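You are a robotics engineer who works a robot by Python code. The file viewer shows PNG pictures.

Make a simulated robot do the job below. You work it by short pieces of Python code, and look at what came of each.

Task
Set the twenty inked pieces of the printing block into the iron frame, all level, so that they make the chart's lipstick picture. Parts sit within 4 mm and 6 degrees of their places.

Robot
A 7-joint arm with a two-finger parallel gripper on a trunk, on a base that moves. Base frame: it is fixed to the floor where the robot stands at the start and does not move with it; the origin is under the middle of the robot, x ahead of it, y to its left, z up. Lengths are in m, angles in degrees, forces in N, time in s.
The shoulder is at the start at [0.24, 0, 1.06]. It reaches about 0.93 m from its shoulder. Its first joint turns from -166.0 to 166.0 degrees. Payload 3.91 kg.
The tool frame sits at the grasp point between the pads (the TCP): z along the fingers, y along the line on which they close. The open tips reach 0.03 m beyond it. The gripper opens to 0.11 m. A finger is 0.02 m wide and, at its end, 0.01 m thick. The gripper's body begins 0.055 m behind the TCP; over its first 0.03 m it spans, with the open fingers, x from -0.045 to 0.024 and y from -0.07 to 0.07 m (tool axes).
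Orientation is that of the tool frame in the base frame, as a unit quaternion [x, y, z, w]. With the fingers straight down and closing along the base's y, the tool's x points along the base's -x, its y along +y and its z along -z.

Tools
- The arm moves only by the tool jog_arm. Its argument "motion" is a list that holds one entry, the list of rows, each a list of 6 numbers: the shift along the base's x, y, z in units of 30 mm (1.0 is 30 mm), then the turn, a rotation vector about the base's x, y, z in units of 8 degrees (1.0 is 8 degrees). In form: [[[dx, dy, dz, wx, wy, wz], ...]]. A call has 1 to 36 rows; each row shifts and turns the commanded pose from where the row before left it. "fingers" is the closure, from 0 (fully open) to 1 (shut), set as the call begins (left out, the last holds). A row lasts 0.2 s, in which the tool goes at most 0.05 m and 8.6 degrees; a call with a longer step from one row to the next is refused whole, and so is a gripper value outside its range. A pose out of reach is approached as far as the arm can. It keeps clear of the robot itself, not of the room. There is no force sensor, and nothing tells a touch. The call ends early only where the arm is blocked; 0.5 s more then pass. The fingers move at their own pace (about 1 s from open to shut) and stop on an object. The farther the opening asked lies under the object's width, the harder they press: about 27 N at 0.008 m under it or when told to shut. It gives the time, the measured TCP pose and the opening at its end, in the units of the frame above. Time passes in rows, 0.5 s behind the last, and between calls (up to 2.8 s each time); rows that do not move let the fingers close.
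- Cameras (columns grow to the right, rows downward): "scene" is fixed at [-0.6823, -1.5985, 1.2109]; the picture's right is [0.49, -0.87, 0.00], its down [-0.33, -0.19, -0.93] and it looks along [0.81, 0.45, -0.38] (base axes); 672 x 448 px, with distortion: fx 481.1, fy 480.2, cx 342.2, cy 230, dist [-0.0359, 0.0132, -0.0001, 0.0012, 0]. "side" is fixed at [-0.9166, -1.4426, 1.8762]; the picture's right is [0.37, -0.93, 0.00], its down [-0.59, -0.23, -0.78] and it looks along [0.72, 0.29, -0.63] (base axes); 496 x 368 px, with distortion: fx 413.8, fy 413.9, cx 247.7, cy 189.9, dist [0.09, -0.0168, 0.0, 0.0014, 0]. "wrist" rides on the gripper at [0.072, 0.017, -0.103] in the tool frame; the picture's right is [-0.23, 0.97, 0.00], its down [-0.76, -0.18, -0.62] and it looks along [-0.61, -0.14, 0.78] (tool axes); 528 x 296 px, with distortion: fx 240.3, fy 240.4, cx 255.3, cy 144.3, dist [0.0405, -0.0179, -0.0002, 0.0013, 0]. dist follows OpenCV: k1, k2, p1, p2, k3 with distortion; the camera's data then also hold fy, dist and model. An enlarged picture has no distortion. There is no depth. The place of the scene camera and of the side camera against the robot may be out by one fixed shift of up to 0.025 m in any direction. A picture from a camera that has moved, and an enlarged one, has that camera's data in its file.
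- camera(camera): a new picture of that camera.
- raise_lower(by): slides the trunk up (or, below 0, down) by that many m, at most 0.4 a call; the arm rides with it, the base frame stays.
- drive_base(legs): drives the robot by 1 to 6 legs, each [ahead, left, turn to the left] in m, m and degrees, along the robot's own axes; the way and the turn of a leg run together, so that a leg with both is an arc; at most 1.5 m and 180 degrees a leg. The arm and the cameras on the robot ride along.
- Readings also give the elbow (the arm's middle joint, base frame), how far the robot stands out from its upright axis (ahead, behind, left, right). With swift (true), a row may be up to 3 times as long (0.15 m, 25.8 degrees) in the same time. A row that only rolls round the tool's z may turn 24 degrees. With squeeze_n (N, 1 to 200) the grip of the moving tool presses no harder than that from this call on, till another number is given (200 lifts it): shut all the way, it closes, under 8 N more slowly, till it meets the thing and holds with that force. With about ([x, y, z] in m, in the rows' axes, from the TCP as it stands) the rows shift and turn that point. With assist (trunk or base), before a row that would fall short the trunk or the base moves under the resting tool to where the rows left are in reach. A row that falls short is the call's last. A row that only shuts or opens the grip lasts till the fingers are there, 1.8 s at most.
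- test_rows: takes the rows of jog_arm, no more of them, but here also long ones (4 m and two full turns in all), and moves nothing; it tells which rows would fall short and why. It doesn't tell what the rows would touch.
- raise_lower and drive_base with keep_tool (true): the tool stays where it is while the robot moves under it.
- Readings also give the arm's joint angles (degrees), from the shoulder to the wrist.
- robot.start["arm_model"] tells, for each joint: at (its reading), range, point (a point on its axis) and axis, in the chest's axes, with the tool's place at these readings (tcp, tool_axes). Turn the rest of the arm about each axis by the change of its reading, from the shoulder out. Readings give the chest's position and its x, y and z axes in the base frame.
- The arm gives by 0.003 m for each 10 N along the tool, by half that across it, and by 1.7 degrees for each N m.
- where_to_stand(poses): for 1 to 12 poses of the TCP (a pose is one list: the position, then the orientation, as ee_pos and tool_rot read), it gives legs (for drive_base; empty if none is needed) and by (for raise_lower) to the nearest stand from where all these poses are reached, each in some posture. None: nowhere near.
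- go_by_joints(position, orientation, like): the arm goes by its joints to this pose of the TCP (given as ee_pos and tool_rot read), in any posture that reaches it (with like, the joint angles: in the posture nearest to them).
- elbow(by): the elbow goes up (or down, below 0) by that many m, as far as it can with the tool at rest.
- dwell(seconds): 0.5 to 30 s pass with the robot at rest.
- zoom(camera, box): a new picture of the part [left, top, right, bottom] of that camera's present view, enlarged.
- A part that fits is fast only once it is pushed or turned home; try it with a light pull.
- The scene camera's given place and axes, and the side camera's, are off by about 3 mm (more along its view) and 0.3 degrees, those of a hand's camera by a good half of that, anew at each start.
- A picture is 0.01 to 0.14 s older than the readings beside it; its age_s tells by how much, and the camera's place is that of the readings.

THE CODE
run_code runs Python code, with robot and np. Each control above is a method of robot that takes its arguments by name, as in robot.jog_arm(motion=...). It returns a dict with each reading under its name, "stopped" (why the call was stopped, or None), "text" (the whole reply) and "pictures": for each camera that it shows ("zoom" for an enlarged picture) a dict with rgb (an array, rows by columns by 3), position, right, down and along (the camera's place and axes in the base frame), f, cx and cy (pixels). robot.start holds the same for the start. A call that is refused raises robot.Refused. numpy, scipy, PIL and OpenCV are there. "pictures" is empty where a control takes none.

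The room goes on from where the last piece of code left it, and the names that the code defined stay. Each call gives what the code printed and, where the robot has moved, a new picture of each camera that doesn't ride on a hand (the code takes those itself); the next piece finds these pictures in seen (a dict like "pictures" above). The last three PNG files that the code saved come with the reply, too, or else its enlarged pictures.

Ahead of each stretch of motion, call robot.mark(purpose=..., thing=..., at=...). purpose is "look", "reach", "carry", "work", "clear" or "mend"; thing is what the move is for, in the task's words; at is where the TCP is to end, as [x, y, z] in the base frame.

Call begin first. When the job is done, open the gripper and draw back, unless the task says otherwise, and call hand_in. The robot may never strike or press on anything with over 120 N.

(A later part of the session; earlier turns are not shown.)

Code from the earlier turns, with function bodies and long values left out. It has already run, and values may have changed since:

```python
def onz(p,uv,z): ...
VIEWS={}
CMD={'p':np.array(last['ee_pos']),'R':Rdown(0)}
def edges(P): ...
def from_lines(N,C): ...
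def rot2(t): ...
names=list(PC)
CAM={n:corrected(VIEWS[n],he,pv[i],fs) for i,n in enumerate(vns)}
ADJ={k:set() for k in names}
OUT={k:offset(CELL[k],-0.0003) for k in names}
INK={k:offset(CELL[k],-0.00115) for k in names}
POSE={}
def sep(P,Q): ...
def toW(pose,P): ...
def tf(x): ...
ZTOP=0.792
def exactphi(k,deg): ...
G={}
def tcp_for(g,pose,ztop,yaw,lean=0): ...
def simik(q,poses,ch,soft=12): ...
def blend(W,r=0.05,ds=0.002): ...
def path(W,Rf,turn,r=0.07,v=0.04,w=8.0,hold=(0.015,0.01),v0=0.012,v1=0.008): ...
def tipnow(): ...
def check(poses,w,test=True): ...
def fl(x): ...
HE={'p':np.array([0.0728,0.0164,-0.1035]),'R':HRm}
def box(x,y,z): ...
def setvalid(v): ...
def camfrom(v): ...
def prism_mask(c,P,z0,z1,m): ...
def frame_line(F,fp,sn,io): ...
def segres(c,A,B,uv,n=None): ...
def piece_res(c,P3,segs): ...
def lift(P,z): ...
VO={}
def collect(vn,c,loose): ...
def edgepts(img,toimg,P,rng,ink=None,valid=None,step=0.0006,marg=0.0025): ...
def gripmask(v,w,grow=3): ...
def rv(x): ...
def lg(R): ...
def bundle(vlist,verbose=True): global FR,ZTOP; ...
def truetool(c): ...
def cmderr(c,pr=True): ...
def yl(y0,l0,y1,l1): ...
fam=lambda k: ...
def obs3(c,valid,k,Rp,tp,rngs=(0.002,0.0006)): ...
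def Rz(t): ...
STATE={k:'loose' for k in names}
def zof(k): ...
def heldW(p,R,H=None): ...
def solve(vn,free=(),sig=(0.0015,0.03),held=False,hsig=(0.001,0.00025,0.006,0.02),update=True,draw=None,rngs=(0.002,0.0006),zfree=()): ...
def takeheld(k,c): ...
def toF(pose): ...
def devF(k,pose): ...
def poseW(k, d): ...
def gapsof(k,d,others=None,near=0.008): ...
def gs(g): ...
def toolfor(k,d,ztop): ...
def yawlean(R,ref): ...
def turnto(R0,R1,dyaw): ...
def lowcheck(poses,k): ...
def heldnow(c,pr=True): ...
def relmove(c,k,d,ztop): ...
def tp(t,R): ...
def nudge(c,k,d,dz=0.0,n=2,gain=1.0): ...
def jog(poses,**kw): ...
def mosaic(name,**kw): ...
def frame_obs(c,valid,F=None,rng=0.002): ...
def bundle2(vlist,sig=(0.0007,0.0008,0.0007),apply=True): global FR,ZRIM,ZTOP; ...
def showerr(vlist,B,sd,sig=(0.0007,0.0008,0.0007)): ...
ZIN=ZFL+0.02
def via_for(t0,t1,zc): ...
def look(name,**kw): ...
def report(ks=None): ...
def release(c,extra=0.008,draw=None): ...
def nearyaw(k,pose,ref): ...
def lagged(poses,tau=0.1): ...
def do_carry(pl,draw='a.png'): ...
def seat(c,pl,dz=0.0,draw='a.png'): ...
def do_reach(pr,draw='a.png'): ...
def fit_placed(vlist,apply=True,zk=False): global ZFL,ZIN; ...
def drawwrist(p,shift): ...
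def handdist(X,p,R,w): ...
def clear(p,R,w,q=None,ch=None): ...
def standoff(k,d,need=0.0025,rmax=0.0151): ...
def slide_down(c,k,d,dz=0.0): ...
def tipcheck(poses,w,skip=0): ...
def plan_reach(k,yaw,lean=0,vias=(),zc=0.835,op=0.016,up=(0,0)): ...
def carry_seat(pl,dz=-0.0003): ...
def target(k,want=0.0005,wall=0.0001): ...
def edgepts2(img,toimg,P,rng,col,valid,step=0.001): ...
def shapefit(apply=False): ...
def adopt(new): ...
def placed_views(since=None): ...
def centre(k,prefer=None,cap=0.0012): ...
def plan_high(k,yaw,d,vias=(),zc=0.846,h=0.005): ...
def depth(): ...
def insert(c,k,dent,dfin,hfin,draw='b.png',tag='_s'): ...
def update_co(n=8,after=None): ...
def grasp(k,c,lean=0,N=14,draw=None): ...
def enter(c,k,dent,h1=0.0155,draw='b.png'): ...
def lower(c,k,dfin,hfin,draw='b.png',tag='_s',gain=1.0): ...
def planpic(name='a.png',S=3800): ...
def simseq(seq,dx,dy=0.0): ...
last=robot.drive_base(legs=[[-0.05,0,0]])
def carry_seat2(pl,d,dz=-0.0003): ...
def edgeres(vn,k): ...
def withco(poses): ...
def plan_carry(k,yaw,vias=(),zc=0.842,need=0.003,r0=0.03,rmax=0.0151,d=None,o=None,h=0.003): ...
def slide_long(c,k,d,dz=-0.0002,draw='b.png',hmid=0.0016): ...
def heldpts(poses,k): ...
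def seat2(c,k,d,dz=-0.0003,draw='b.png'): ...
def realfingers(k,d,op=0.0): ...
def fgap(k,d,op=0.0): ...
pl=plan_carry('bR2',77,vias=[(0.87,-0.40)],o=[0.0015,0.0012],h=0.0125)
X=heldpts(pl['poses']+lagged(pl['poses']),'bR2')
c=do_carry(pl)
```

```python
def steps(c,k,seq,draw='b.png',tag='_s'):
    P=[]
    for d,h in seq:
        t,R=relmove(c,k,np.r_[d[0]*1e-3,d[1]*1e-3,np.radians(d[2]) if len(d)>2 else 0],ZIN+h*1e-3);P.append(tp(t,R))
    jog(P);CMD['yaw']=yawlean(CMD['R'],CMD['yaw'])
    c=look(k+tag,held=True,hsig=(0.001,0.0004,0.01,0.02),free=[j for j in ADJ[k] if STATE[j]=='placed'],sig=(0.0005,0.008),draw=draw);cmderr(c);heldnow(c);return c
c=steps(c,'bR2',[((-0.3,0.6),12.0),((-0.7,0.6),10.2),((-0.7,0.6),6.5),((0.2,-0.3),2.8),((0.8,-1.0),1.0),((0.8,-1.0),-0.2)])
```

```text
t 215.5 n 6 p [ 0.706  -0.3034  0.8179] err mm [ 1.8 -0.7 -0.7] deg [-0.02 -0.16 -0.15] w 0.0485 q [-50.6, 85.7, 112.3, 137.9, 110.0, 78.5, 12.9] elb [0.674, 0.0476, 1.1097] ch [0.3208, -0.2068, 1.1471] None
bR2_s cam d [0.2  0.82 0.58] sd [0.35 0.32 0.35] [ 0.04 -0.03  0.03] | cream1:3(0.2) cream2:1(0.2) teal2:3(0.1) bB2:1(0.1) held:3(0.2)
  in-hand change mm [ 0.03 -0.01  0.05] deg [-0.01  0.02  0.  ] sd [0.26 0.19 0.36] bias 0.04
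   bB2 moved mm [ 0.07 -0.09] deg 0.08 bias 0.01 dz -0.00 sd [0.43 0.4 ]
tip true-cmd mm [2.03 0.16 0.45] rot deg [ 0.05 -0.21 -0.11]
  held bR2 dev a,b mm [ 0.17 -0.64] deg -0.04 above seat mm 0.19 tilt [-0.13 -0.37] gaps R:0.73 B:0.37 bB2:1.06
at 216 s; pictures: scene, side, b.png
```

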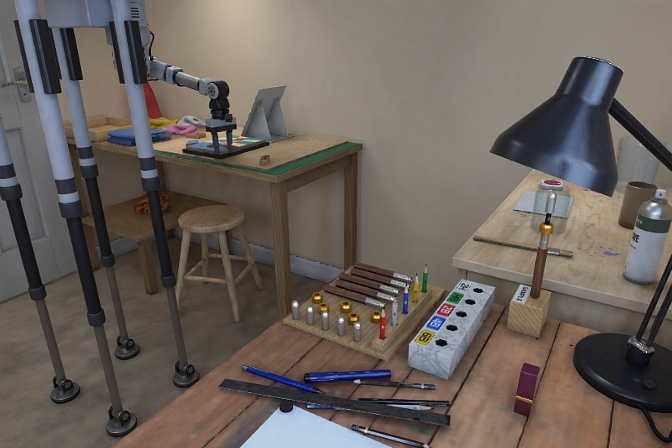

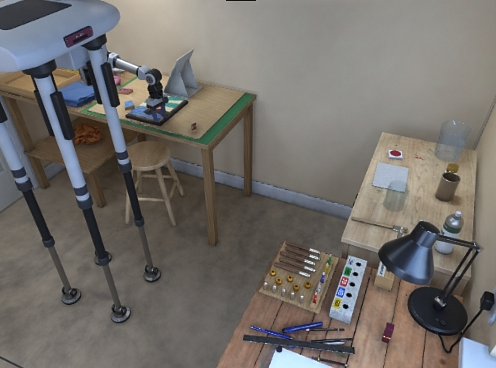

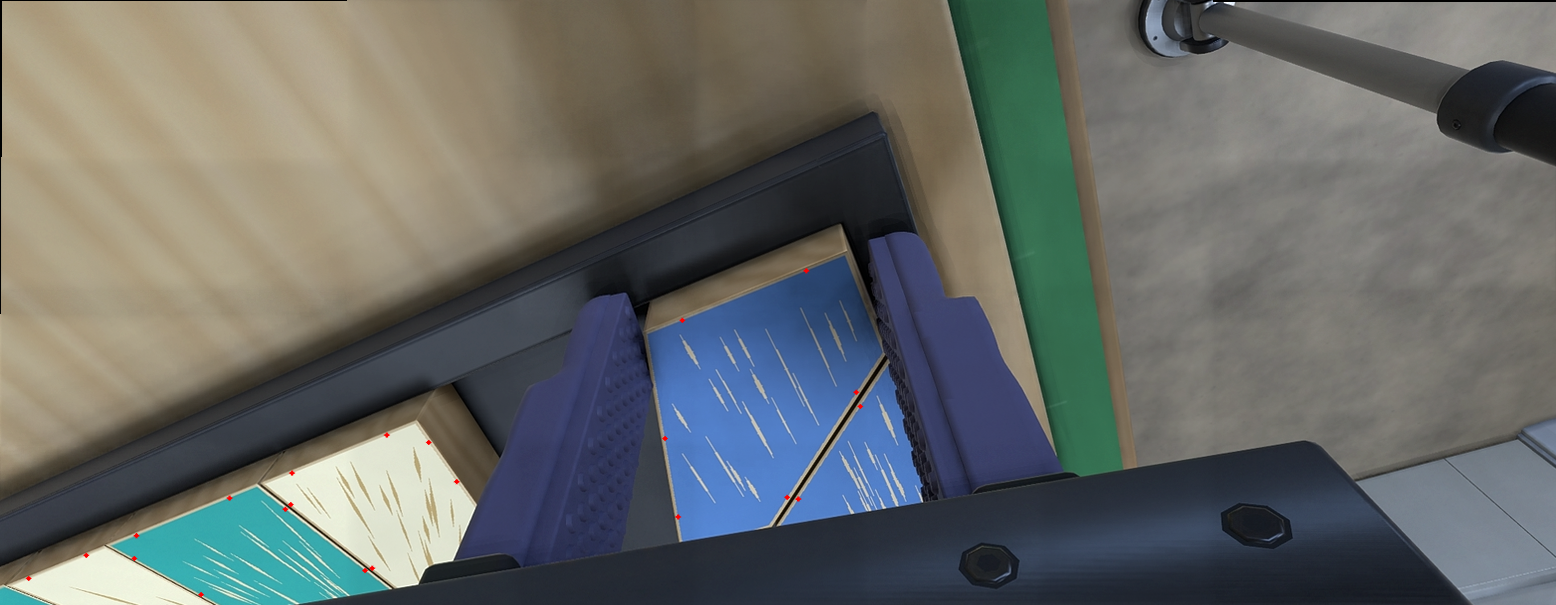

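```python
c=release(c,draw='a.png')
update_co(after='bL1_h')
pr=plan_reach('bR1',145);print(pr['ok'])
for a in (0.8,0,-3,-6,-10,-15,-20):
    m,b=max((min(v for j,v in gapsof('bR1',np.array([a*1e-3,b*1e-3,0]),near=None).items()),b) for b in np.arange(-2,8,0.1));print(a,'b %.1f'%b,gs(gapsof('bR1',np.array([a*1e-3,b*1e-3,0]))))
```

```text
opened 0.0574 t 216.3
bR2_r cam d [-0.69 -0.31  0.24] sd [0.27 0.26 0.27] [-0.01 -0.03 -0.01] | cream1:3(0.4) cream2:2(0.9) bR2:4(0.2) teal2:3(0.3) bB2:2(0.1)
   cream2 moved mm [-0.42  0.02] deg -0.05 bias 0.11 dz -0.01 sd [0.25 0.19]
   bR2 moved mm [ 0.19 -0.21] deg 0.04 bias -0.01 dz -0.00 sd [0.21 0.21]
  bR2     dev [ 0.37 -0.45] deg -0.00 R:0.53 B:0.59 bB2:1.36
co [ 1.73 -0.03 -0.04] [ 0.04  0.04 -0.02]
rows 12 clear 126 mm fing at row 6 end 150 q end [-82.  89. 106. 121.  99.  77.  -6.] margins [ 82.  33.  37.   7.  57.  34. 160.] max step 5.0
every row is in reach
yaw 77 -> 145 tips clear 1.8 mm of bR2
True
0.8 b 0.9 R:0.10 cream1:0.16 pink:0.86 bR2:2.01
0 b -0.2 R:0.90 cream1:1.37 pink:0.73 bR2:0.70
-3 b -0.4 R:3.90 cream1:2.04 pink:-0.50 bR2:-0.56
-6 b -0.6 R:6.90 cream1:2.70 pink:-1.73 bR2:-1.82
-10 b -0.8 cream1:3.53 pink:-3.43 bR2:-3.43
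-15 b -1.1 cream1:4.61 pink:-5.51 bR2:-5.49
-20 b -1.4 cream1:5.69 pink:-7.59 bR2:-7.56
at 216 s; pictures: scene, side, a.png
```

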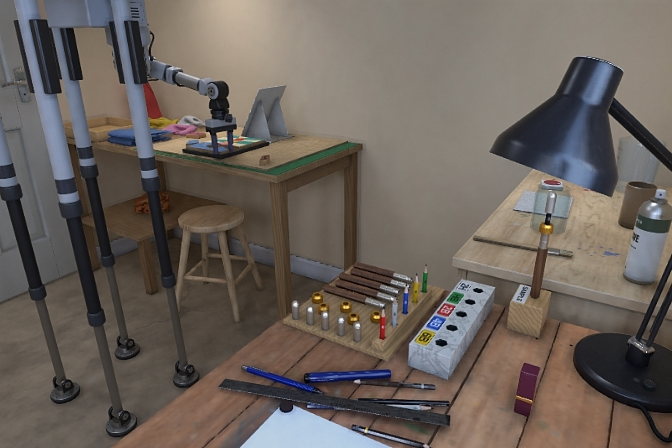

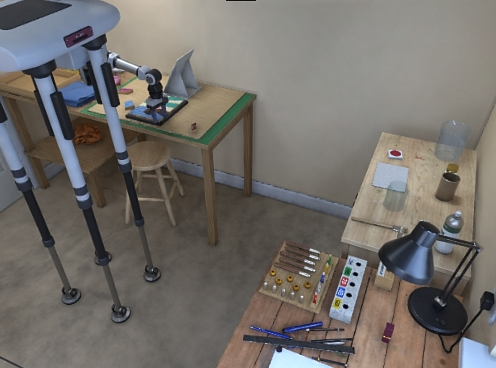

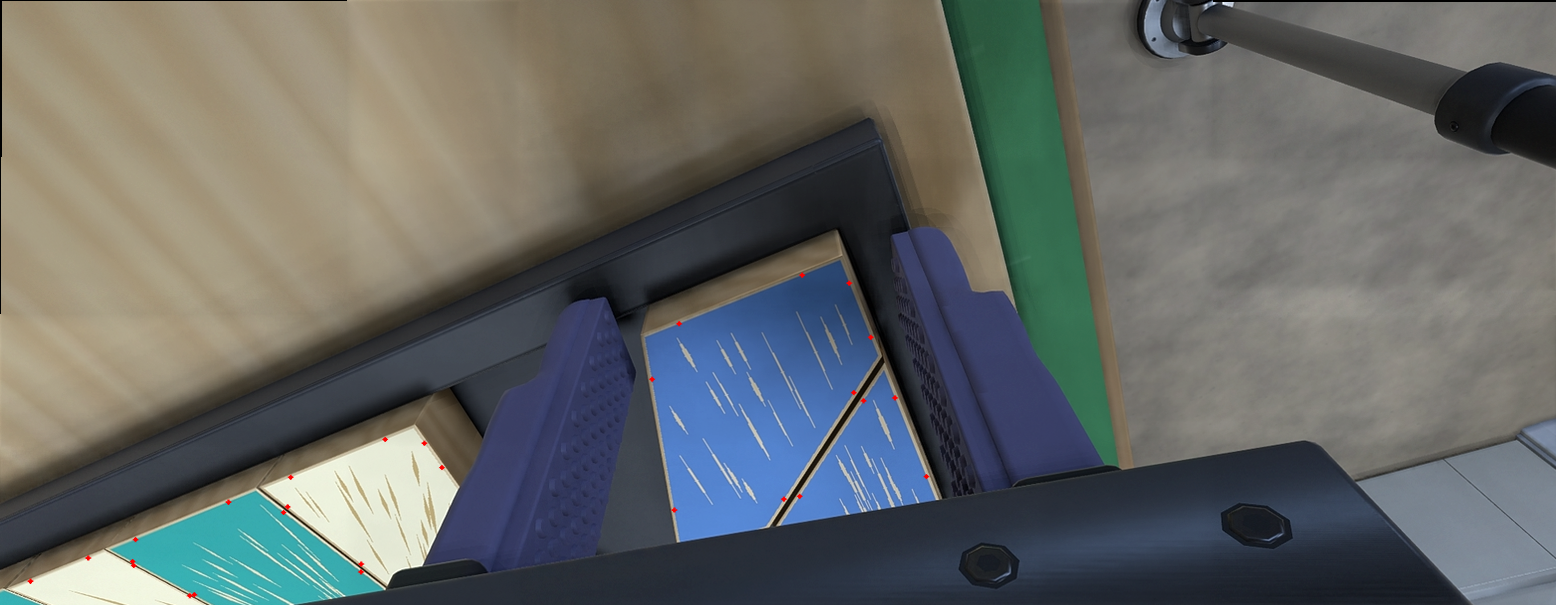

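```python
c=do_reach(pr)
assert len(VO['bR1_h']['p']['bR1'])>=3
c=grasp('bR1',c,draw='b.png')
dc=centre('bR1',prefer=np.array([0.0003,0,0]));pl=plan_high('bR1',178,dc);print(pl['ok'],fgap('bR1',dc,0.004))
```

```text
t 219.2 n 12 p [ 0.7943 -0.0567  0.8403] err mm [ 2.5 -1.1  0.1] deg [-0.15  0.29  0.05] w 0.0787 q [-82.0, 87.8, 105.6, 120.9, 99.8, 77.9, -5.4] elb [0.5053, 0.1457, 1.1307] ch [0.3198, -0.2088, 1.1509] None
bR1_h cam d [-0.88 -0.25  0.37] sd [0.28 0.24 0.19] [-0.04  0.08  0.02] | purple:3(0.2) bB1:2(0.1) bR1:4(0.2) bL2:4(0.3) bL1:3(0.2) bottomout:1(0.5)
   bR1 moved mm [-0.01 -0.09] deg -0.01 bias 0.02 dz 0.00 sd [0.18 0.17]
tip true-cmd mm [ 0.93 -1.68  0.75] rot deg [-0.15  0.28  0.11]
finger room 95.6 mm to purple
t 221.6 n 1 p [ 0.7918 -0.0562  0.8111] err mm [ 1.3 -1.3 -0.5] deg [-0.15  0.29 -0.05] w 0.0617 q [-81.6, 85.8, 108.9, 119.4, 103.0, 75.8, -5.2] elb [0.5043, 0.1399, 1.1122] ch [0.3198, -0.2089, 1.1509] None
width read 61.7, piece 62.5
bR1_g cam d [ 0.12 -0.12  0.06] sd [0.29 0.24 0.33] [-0.01 -0.    0.01] | bR1:3(0.1) bL2:4(0.3) bL1:3(0.2)
   bR1 moved mm [-0.26 -0.34] deg 0.03 bias 0.02 dz 0.00 sd [0.25 0.28]
tip true-cmd mm [ 1.42 -1.5  -0.07] rot deg [-0.13  0.2  -0.04]
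grip depth mm 8.63 grip centre off mm [-0.46 -0.06  0.  ]
bR1 entry [ 0.13 -0.14] -0.00 R:0.77 cream1:1.29 pink:0.73 bR2:0.80
rows 11 clear 106 mm cam at row 6 end 115 q end [-54.  82. 104. 130. 105.  84. -75.] margins [81. 34. 40. 15. 59. 29. 97.] max step 11.0
every row is in reach
held piece clear 5.0 mm of bR2
held piece clear 5.1 mm of bR2
True (np.float64(0.006260081853620703), 'bR2')
at 222 s; pictures: scene, side, a.png, b.png
```

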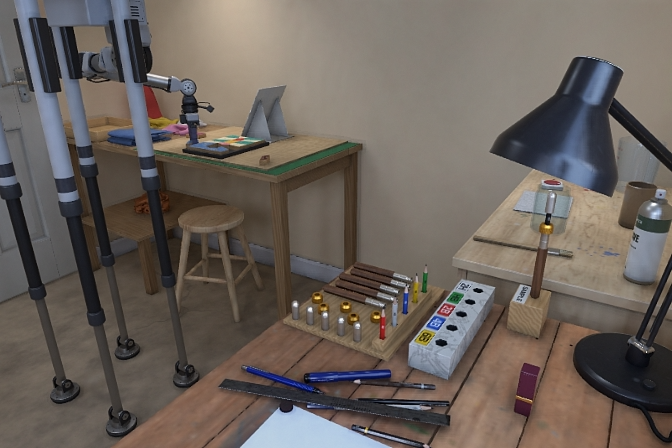

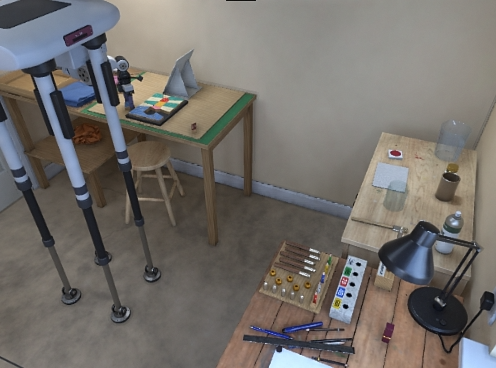

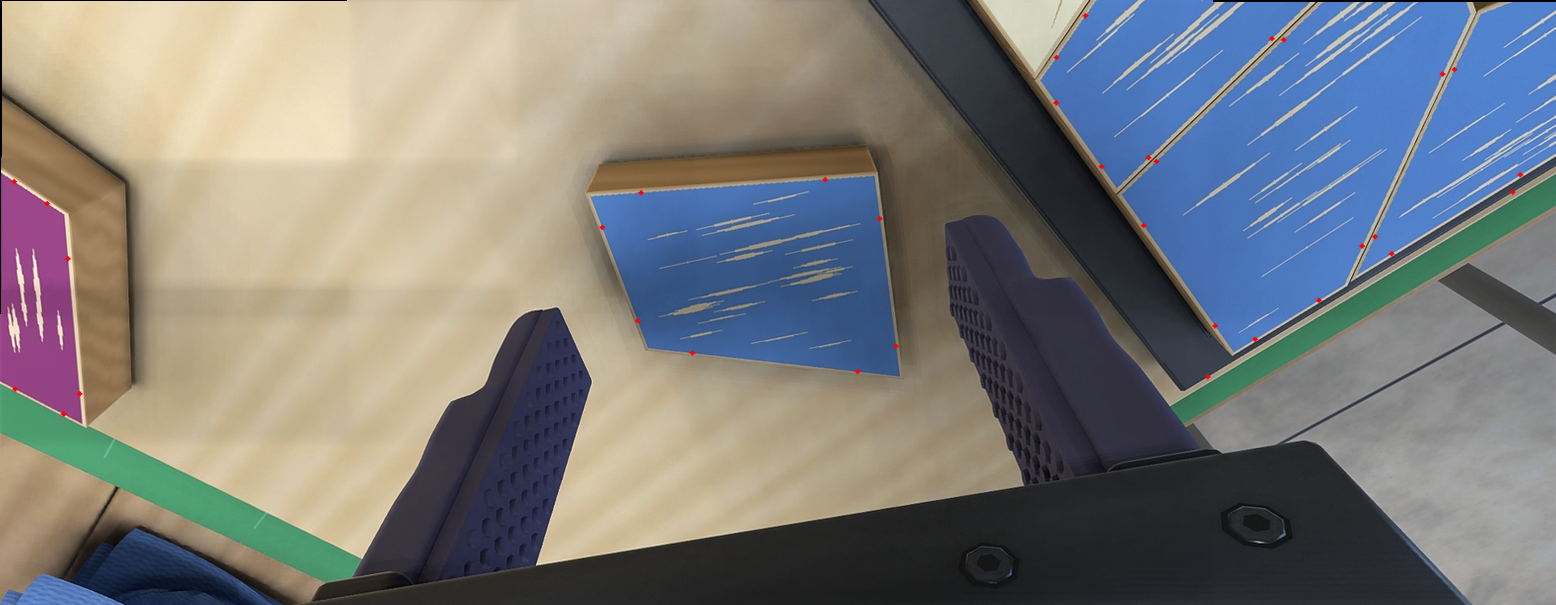

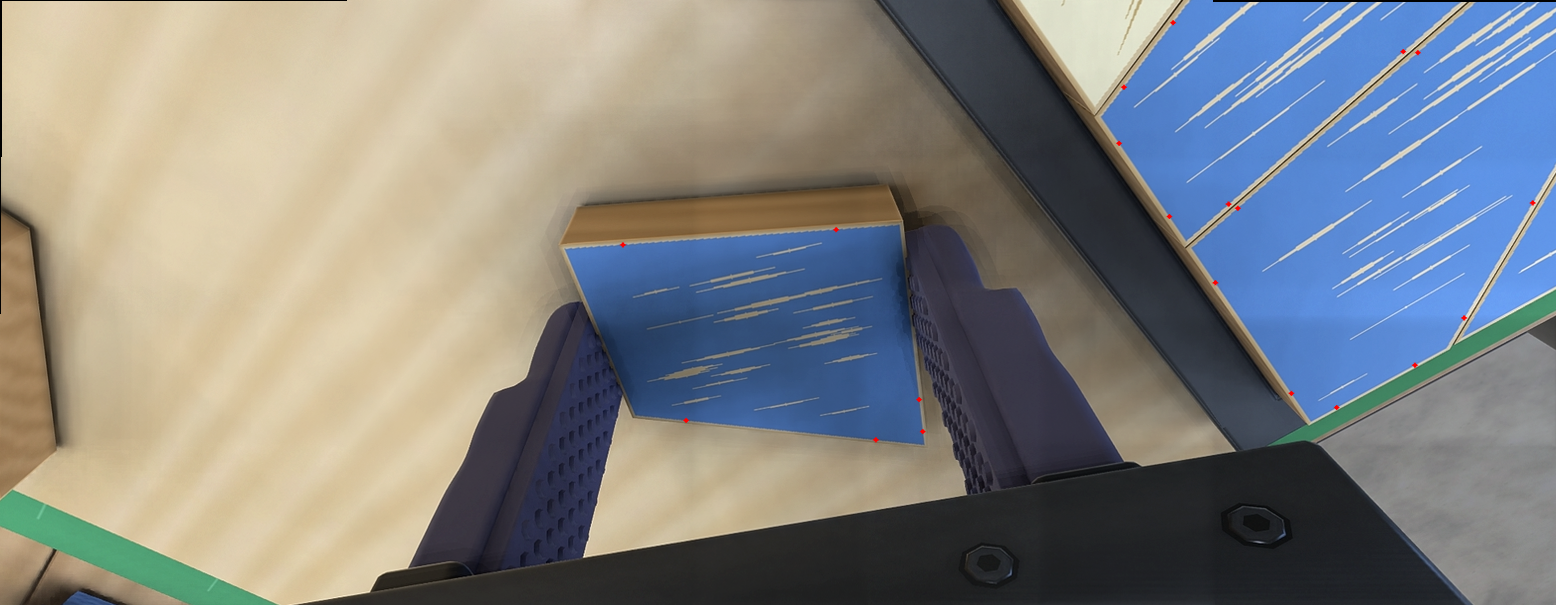

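```python
HE['co']=np.array([0.0016,-0.0004,0.0])
pl=plan_high('bR1',178,np.array([0.0009,-0.0002,0]),h=0.004);assert pl['ok']
c=do_carry(pl)
for d in ([1.2,-0.3],[0.9,-0.2],[0.1,0],[0.7,0]):
    print(d,gs(gapsof('bR1',np.r_[d,0]*1e-3)))
```

```text
bR1 entry [ 0.9 -0.2] 0.00 R:0.00 cream1:1.23 pink:1.15 bR2:1.02
rows 11 clear 106 mm cam at row 6 end 116 q end [-54.  82. 104. 130. 105.  84. -75.] margins [81. 34. 40. 15. 59. 29. 97.] max step 11.0
every row is in reach
held piece clear 4.0 mm of bR2
held piece clear 4.0 mm of bR2
t 224.2 n 11 p [ 0.7686 -0.2826  0.8426] err mm [ 1.7 -0.3  0.9] deg [-0.31  0.06 -0.32] w 0.0617 q [-54.1, 81.4, 104.1, 129.3, 105.5, 84.3, -74.5] elb [0.658, 0.0595, 1.0918] ch [0.3217, -0.2091, 1.1521] None
bR1_p cam d [ 0.56 -0.44 -0.01] sd [0.22 0.19 0.23] [ 0.02 -0.03  0.01] | yellow:3(0.2) cream1:5(0.2) pink:5(0.2) bR2:2(0.1) teal1:2(0.1) bL2:3(0.3) bL1:4(0.3) bB2:3(0.2) cream4:4(0.2) held:3(0.1)
  in-hand change mm [-0.    0.02  0.01] deg [-0.02  0.01 -0.  ] sd [0.17 0.17 0.24] bias 0.02
tip true-cmd mm [ 2.26 -1.23  0.7 ] rot deg [-0.2   0.04 -0.17]
  held bR1 dev a,b mm [1.67 0.53] deg -0.15 above seat mm 24.71 tilt [-0.23  0.02] gaps R:-0.82 cream1:0.19 pink:1.85 bR2:1.88
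[1.2, -0.3] R:-0.30 cream1:1.18 pink:1.46 bR2:1.03
[0.9, -0.2] R:0.00 cream1:1.13 pink:1.23 bR2:1.02
[0.1, 0] R:0.80 cream1:1.05 pink:0.67 bR2:0.92
[0.7, 0] R:0.20 cream1:0.96 pink:0.96 bR2:1.13
at 224 s; pictures: scene, side, a.png
```

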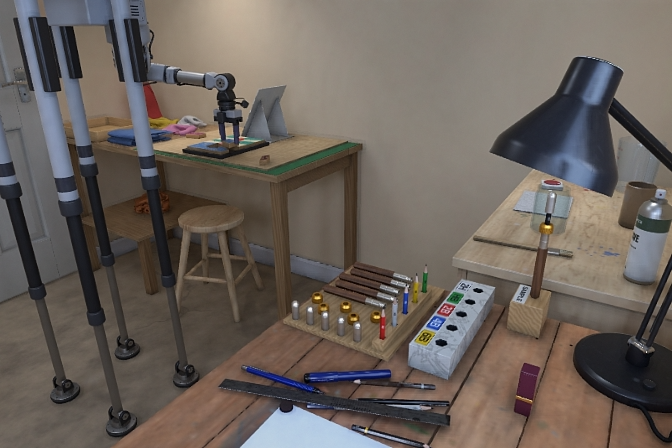

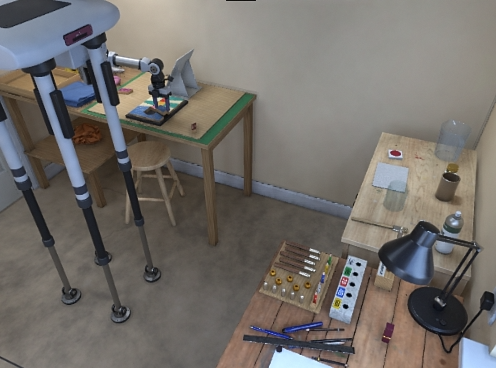

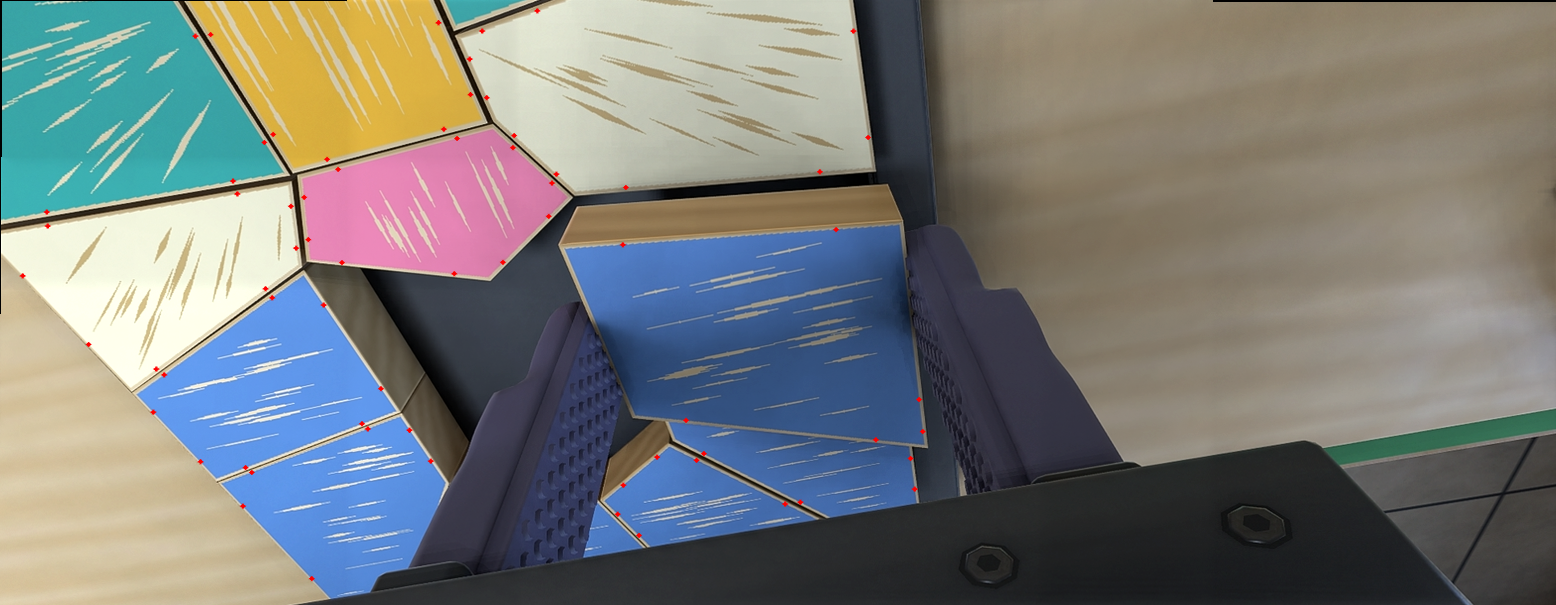

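```python
c=steps(c,'bR1',[((0.9,-0.2),23.3),((0.8,-0.2),20.8),((0.6,-0.1),17),((0.1,0.0),12),((0.1,0.0),7),((0.5,0.0),2.8),((0.8,0.0),0.8),((0.8,0.0),-0.2)])
```

```text
t 226.1 n 8 p [ 0.7682 -0.2832  0.8174] err mm [ 1.8 -1.7  0.6] deg [0.14 0.18 0.1 ] w 0.0617 q [-53.7, 80.0, 107.4, 127.9, 108.4, 82.9, -74.8] elb [0.6531, 0.0526, 1.0772] ch [0.3217, -0.2089, 1.1521] None
bR1_s cam d [0.47 0.5  0.01] sd [0.21 0.2  0.23] [-0.   -0.01 -0.03] | yellow:3(0.2) cream1:4(0.2) pink:5(0.2) bR2:4(0.4) teal1:2(0.2) bL2:3(0.2) bL1:4(0.2) cream4:4(0.3) held:3(0.1)
  in-hand change mm [-0.01  0.01  0.02] deg [-0.03  0.02 -0.01] sd [0.21 0.24 0.37] bias 0.01
   cream1 moved mm [-0.03 -0.07] deg 0.02 bias 0.07 dz 0.00 sd [0.18 0.16]
   bR2 moved mm [-0.05  0.06] deg 0.25 bias -0.05 dz -0.00 sd [0.22 0.19]
tip true-cmd mm [ 1.71 -0.79  0.99] rot deg [0.17 0.19 0.07]
  held bR1 dev a,b mm [ 0.45 -0.53] deg 0.23 above seat mm 0.11 tilt [0.39 0.18] gaps R:0.31 cream1:1.62 pink:1.34 bR2:0.68
at 226 s; pictures: scene, side, b.png
```

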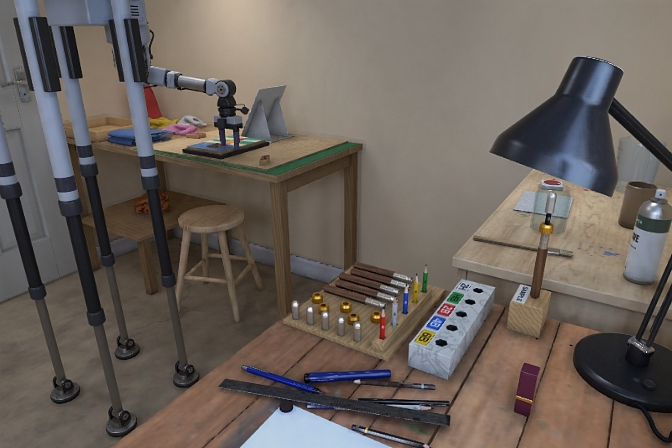

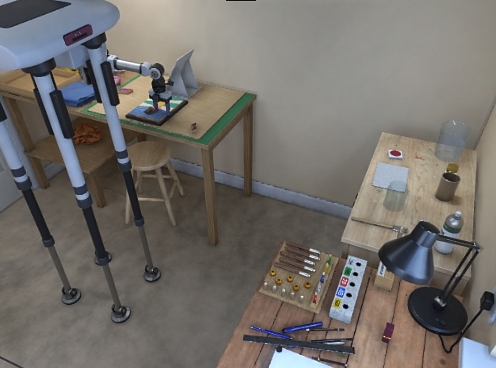

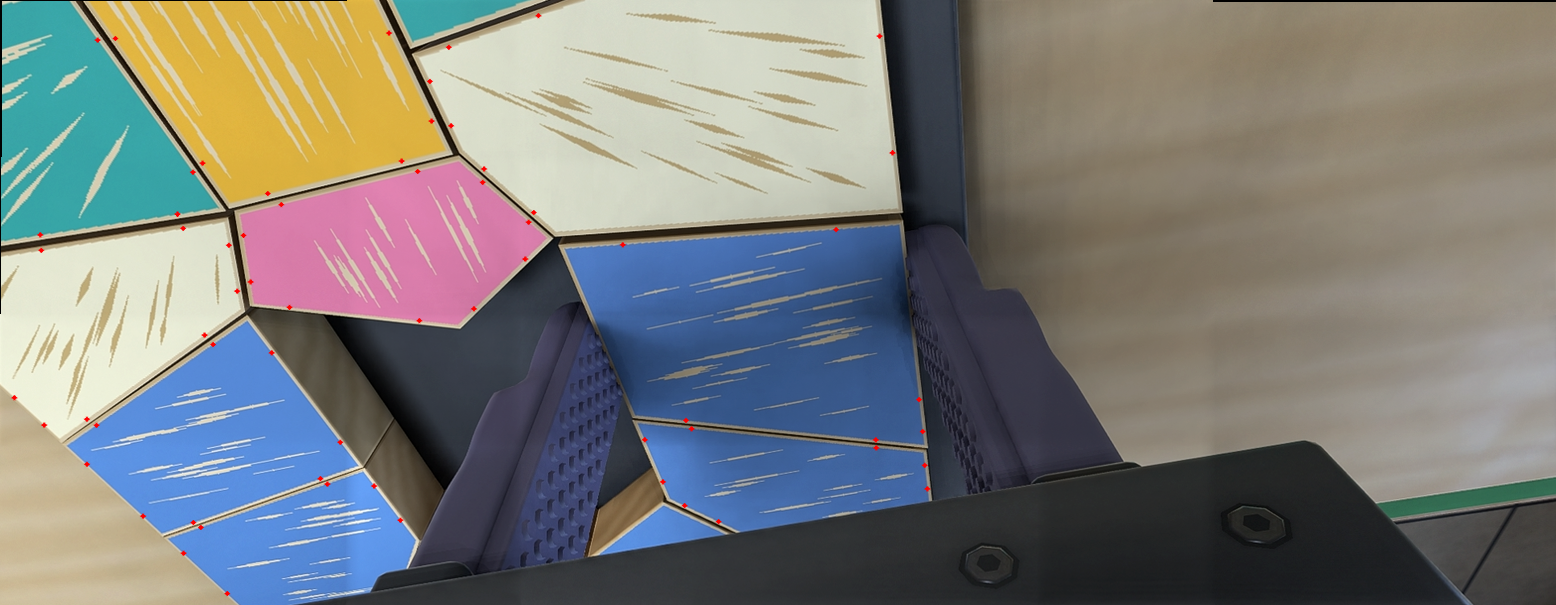

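```python
c=release(c,draw='a.png')
update_co(after='bL1_h')
report(['bL1','bL2','bB1','bB2','bR2','bR1','pink'])
for k in('purple','maroon'): d=centre(k);print(k,np.round(d*[1e3,1e3,57.3],2),gs(gapsof(k,d)))
pr=plan_reach('purple',105);print(pr['ok'])
```

```text
opened 0.0708 t 226.9
bR1_r cam d [0.39 0.49 0.02] sd [0.19 0.18 0.2 ] [-0.01 -0.01 -0.03] | yellow:3(0.2) cream1:5(0.3) bR1:3(0.2) pink:5(0.2) bR2:4(0.3) teal1:2(0.2) bL2:3(0.1) bL1:4(0.3) cream4:4(0.3)
   bR1 moved mm [0.05 0.01] deg -0.10 bias -0.01 dz -0.00 sd [0.15 0.17]
  bR1     dev [ 0.43 -0.49] deg 0.12 R:0.39 cream1:1.55 pink:1.26 bR2:0.64
co [ 1.78 -0.53  0.18] [-0.01  0.07 -0.05]
  bL1     dev [-0.52 -0.67] deg -0.01 L:0.38 pink:2.01 bL2:0.18 cream4:0.29
  bL2     dev [-0.49 -0.26] deg 0.01 L:0.41 B:0.78 bB1:0.08 bL1:0.18
  bB1     dev [-0.72  0.22] deg -0.05 B:1.23 bL2:0.08 bB2:0.43
  bB2     dev [-0.6  -0.65] deg 0.06 B:0.37 bB1:0.43 bR2:1.26
  bR2     dev [ 0.33 -0.51] deg 0.28 R:0.42 B:0.55 bR1:0.64 bB2:1.26
  bR1     dev [ 0.43 -0.49] deg 0.12 R:0.39 cream1:1.55 pink:1.26 bR2:0.64
  pink    dev [0.64 0.24] deg -0.07 yellow:0.45 cream1:0.50 bR1:1.26 teal1:1.56 bL1:2.01 cream4:1.17
purple [ 0.18  0.16 -0.05] bB1:0.89 pink:0.82 bL2:1.25 bL1:1.30 bB2:1.06 cream4:1.11
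maroon [-0.3  -0.33 -0.07] cream1:1.88 bB1:1.06 bR1:1.22 pink:0.67 bR2:1.06 bB2:0.70
rows 13 clear 79 mm cam at row 4 end 181 q end [-70.  87. 103.  84.  92.  77.  61.] margins [91. 34. 42. 17. 58. 30. 97.] max step 14.0
every row is in reach
yaw 178 -> 105 tips clear 3.4 mm of bR1
True
at 227 s; pictures: scene, side, a.png
```

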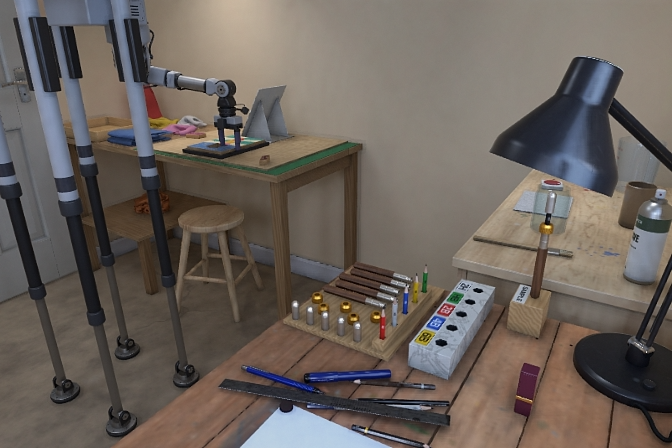

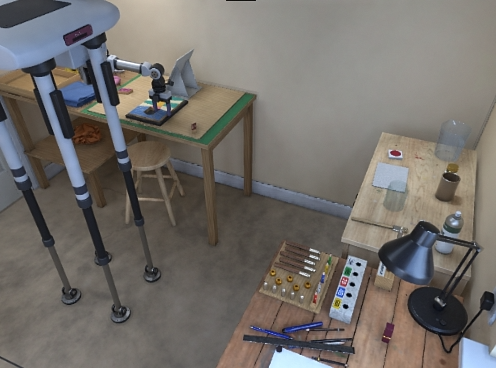

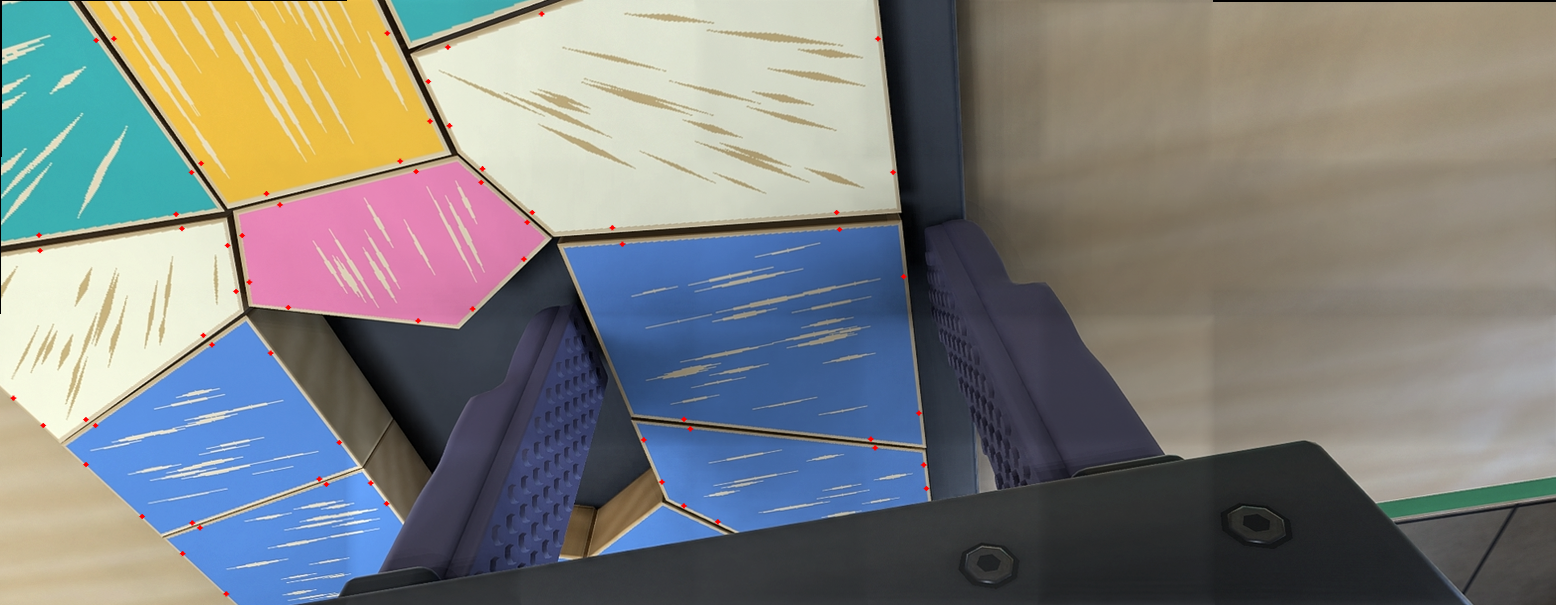

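```python
pr=plan_reach('purple',105,op=0.0705-G['purple']['w']);assert pr['ok']
c=do_reach(pr)
assert len(VO['purple_h']['p']['purple'])>=3
def grasp2(k,c,op=0.016,N=14,draw=None):
    g=G[k];e,a=cmderr(c,False);yaw=nearyaw(k,POSE[k],CMD['yaw'])
    tip=np.r_[toW(POSE[k],g['c']),ZTOP-g['D']]-np.r_[0.5*(e+HE['co'])[:2],0.00035+0.3*e[2]+0.4*HE['co'][2]]
    jog(path([tipnow(),tip],yl(CMD['yaw'],0,yaw,0),1,v=0.014,v1=0.004),quiet=True,fingers=1-(g['w']+op)/0.11);CMD['yaw']=yaw
    jog([(CMD['p'],CMD['R'])],fingers=1.0,squeeze_n=N);print('width read %.1f, piece %.1f'%(last['gripper_width']*1e3,g['w']*1e3))
    c=look(k+'_g',free=[k],sig=(0.002,0.05),draw=draw);cmderr(c);takeheld(k,c);return c
c=grasp2('purple',c,draw='b.png')
```

```text
rows 13 clear 79 mm cam at row 4 end 181 q end [-70.  87. 103.  84.  92.  77.  61.] margins [91. 34. 42. 17. 58. 30. 97.] max step 14.0
every row is in reach
yaw 178 -> 105 tips clear 3.4 mm of bR1
t 230.0 n 13 p [0.9266 0.0638 0.8406] err mm [ 2.4 -1.1  0.4] deg [-0.07 -0.09  0.27] w 0.0708 q [-69.6, 87.5, 102.3, 83.6, 91.1, 77.5, 60.5] elb [0.5758, 0.117, 1.1238] ch [0.3215, -0.2096, 1.1478] None
purple_h cam d [ 0.01  0.03 -0.  ] sd [0.47 0.48 0.43] [-0. -0. -0.] | purple:4(0.5)
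   purple moved mm [-0.05 -0.27] deg -0.02 bias -0.03 dz 0.00 sd [0.51 0.54]
tip true-cmd mm [ 2.27 -1.07  0.39] rot deg [-0.07  0.04  0.17]
t 232.3 n 1 p [0.9235 0.063  0.8162] err mm [ 1.4 -2.5  1. ] deg [0.  0.  0.3] w 0.0365 q [-69.5, 85.7, 104.0, 82.8, 92.5, 75.7, 60.6] elb [0.5773, 0.1183, 1.1121] ch [0.3213, -0.2096, 1.1478] None
width read 36.5, piece 37.5
purple_g cam d [ 0.02  0.07 -0.18] sd [0.49 0.49 0.41] [-0.01 -0.01 -0.  ] | purple:4(0.6)
   purple moved mm [-0.24 -1.07] deg 0.10 bias 0.02 dz 0.00 sd [0.52 0.55]
tip true-cmd mm [ 1.73 -2.15  0.73] rot deg [-0.06 -0.02  0.24]
grip depth mm 4.31 grip centre off mm [-0.25 -0.12 -0.  ]
at 232 s; pictures: scene, side, a.png, b.png
```

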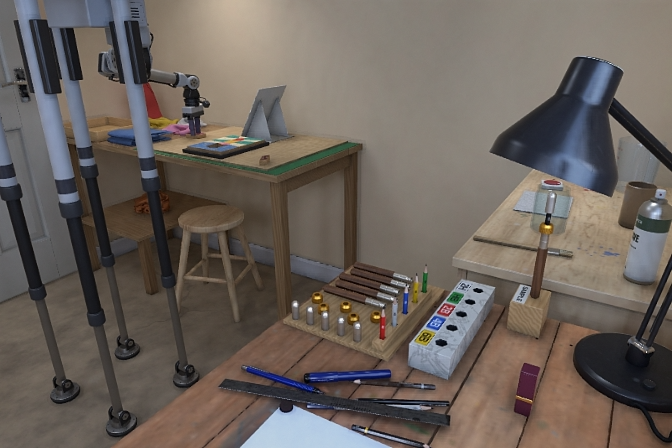

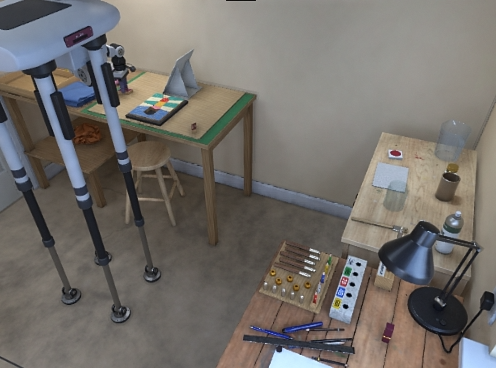

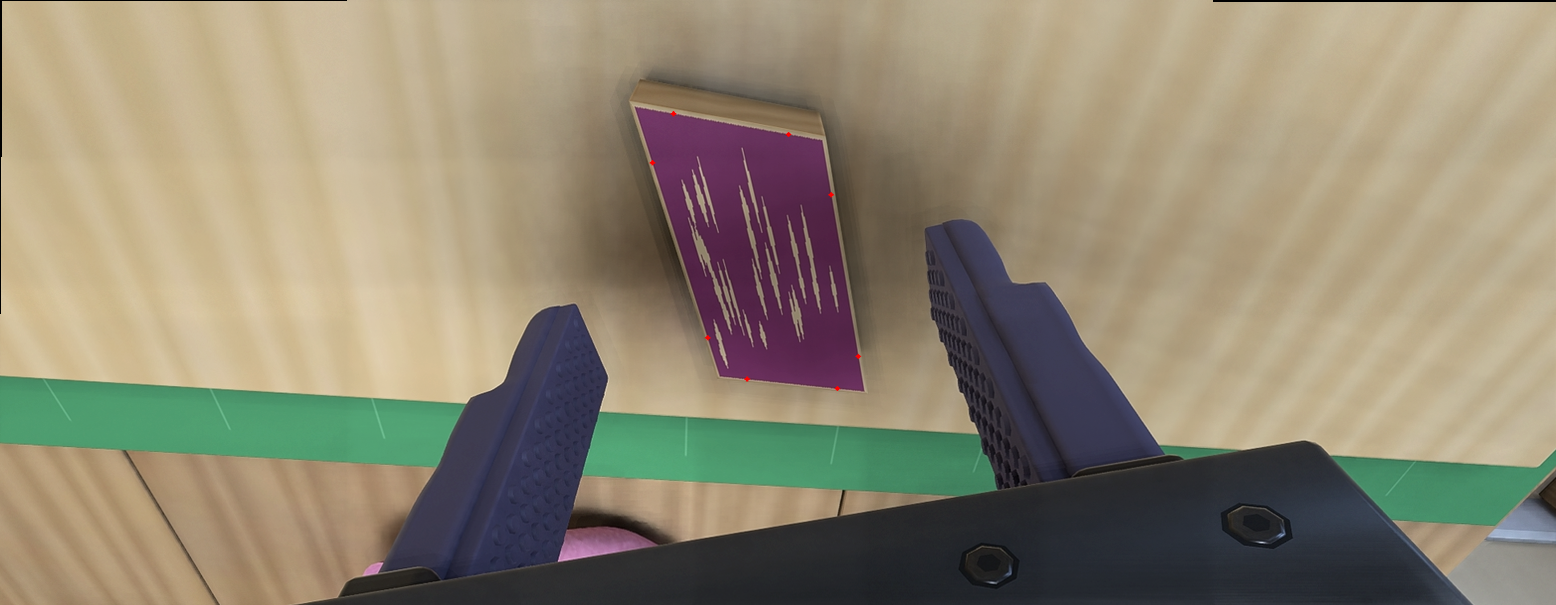

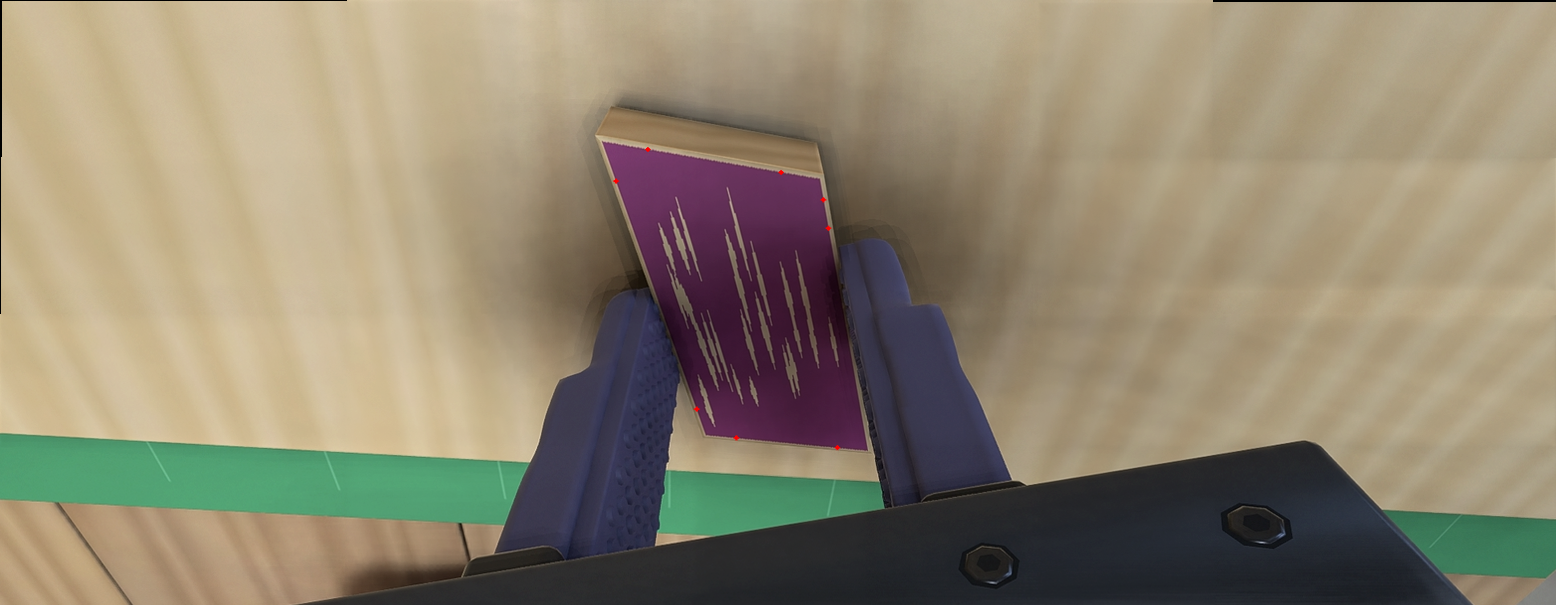

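```python
def shapecheck(k,vns):
    d,n,L=edges(INK[k]);print(k,'model edge angles',np.round(np.degrees(np.arctan2(d[:,1],d[:,0])),1),'len',np.round(L*1e3,1))
    for vn in vns:
        c_=CAM[vn];o_=VO[vn];ps=o_['pose'][k];a=[];N=[];C=[]
        for i in sorted(o_['p'][k]):
            X=(onz(c_,o_['p'][k][i],o_['z'][k])[:,:2]-ps[:2])@rot2(ps[2]);e=X[1]-X[0];e/=np.linalg.norm(e);a.append(np.degrees(np.arctan2(e[1],e[0])));m=np.array([e[1],-e[0]]);N.append(m);C.append(m@X[0])
        print('  ',vn,np.round(a,1),np.round(edges(from_lines(N,C))[2]*1e3,1) if len(N)==len(d) else '')
shapecheck('purple',['purple_h','purple_g'])
shapecheck('maroon',[v for v in VO if 'maroon' in VO[v]['p'] and len(VO[v]['p']['maroon'])==4 and 'pose' in VO[v]])
print([v for v in VIEWS if v not in VO])
```

```text
purple model edge angles [-22.7  90.1 160.1 -90. ] len [38.9 67.5 38.  65.5]
   purple_h [-22.7  90.1 159.8 -89.9] [38.7 67.4 38.1 65.6]
   purple_g [-22.7  90.1 159.8 -89.9] [38.8 67.6 38.1 65.7]
maroon model edge angles [  31.7   90.  -151.9  -89.9] len [27.7 65.4 26.8 67.3]
   L0 [  32.1   90.  -151.3  -89.9] [27.5 64.9 26.7 66.7]
   L2 [  32.1   90.1 -151.4  -89.9] [27.6 65.1 26.7 67. ]
[]
at 232 s; pictures: none, as the robot has not moved
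```

```python
HE['co']=np.array([0.0018,-0.0006,0.0004])
dc=centre('purple');pl=plan_high('purple',-2,dc,h=0.004);assert pl['ok']
X=heldpts(pl['poses']+lagged(pl['poses']),'purple');print('held max x',X[:,0].max())
c=do_carry(pl)
dc=centre('purple');print(np.round(dc*[1e3,1e3,57.3],2),gs(gapsof('purple',dc)))
for d in ([-0.4,0.35],[-0.6,0.4]): print(d,gs(gapsof('purple',np.r_[d,0]*1e-3)))
```

```text
purple entry [0.18 0.16] -0.05 bB1:0.89 pink:0.82 bL2:1.25 bL1:1.30 bB2:1.06 cream4:1.11
rows 17 clear 112 mm fing at row 10 end 184 q end [-66.  91. 108. 134. 102.  76. 113.] margins [89. 31. 39. 12. 62. 36. 58.] max step 5.0
every row is in reach
held piece clear 3.5 mm of bB1
held piece clear 3.6 mm of bB1
held max x 0.9511533421325886
t 236.1 n 17 p [ 0.7557 -0.2056  0.8456] err mm [ 1.  -1.3  0. ] deg [0.1  0.   0.17] w 0.0367 q [-65.7, 90.7, 108.4, 133.5, 102.4, 76.4, 112.9] elb [0.5959, 0.1077, 1.1469] ch [0.3206, -0.2084, 1.1512] None
purple_p cam d [-0.14 -0.15  0.44] sd [0.19 0.2  0.15] [-0.03 -0.03  0.02] | yellow:3(0.3) cream1:3(0.2) bB1:3(0.2) bR1:3(0.1) pink:1(0.1) bR2:5(0.2) teal1:2(0.2) bL2:4(0.3) bL1:3(0.2) bB2:4(0.2) cream4:3(0.1) held:4(0.4) rightout:1(0.2) leftout:1(0.3)
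  in-hand change mm [-0.   -0.01  0.02] deg [0.11 0.06 0.05] sd [0.08 0.15 0.24] bias 0.01
tip true-cmd mm [ 0.65 -1.28  0.7 ] rot deg [0.16 0.01 0.12]
  held purple dev a,b mm [ 0.91 -0.94] deg 0.17 above seat mm 24.32 tilt [ 0.22 -0.17] gaps bB1:0.09 pink:1.58 bL2:2.04 bL1:1.89 bB2:-0.29 cream4:2.16
[ 0.2   0.18 -0.06] bB1:0.88 pink:0.80 bL2:1.30 bL1:1.33 bB2:1.06 cream4:1.11
[-0.4, 0.35] bB1:0.79 pink:0.84 bL2:0.73 bL1:0.71 bB2:1.51 cream4:0.47
[-0.6, 0.4] bB1:0.76 pink:0.86 bL2:0.53 bL1:0.51 bB2:1.66 cream4:0.27
at 236 s; pictures: scene, side, a.png
```

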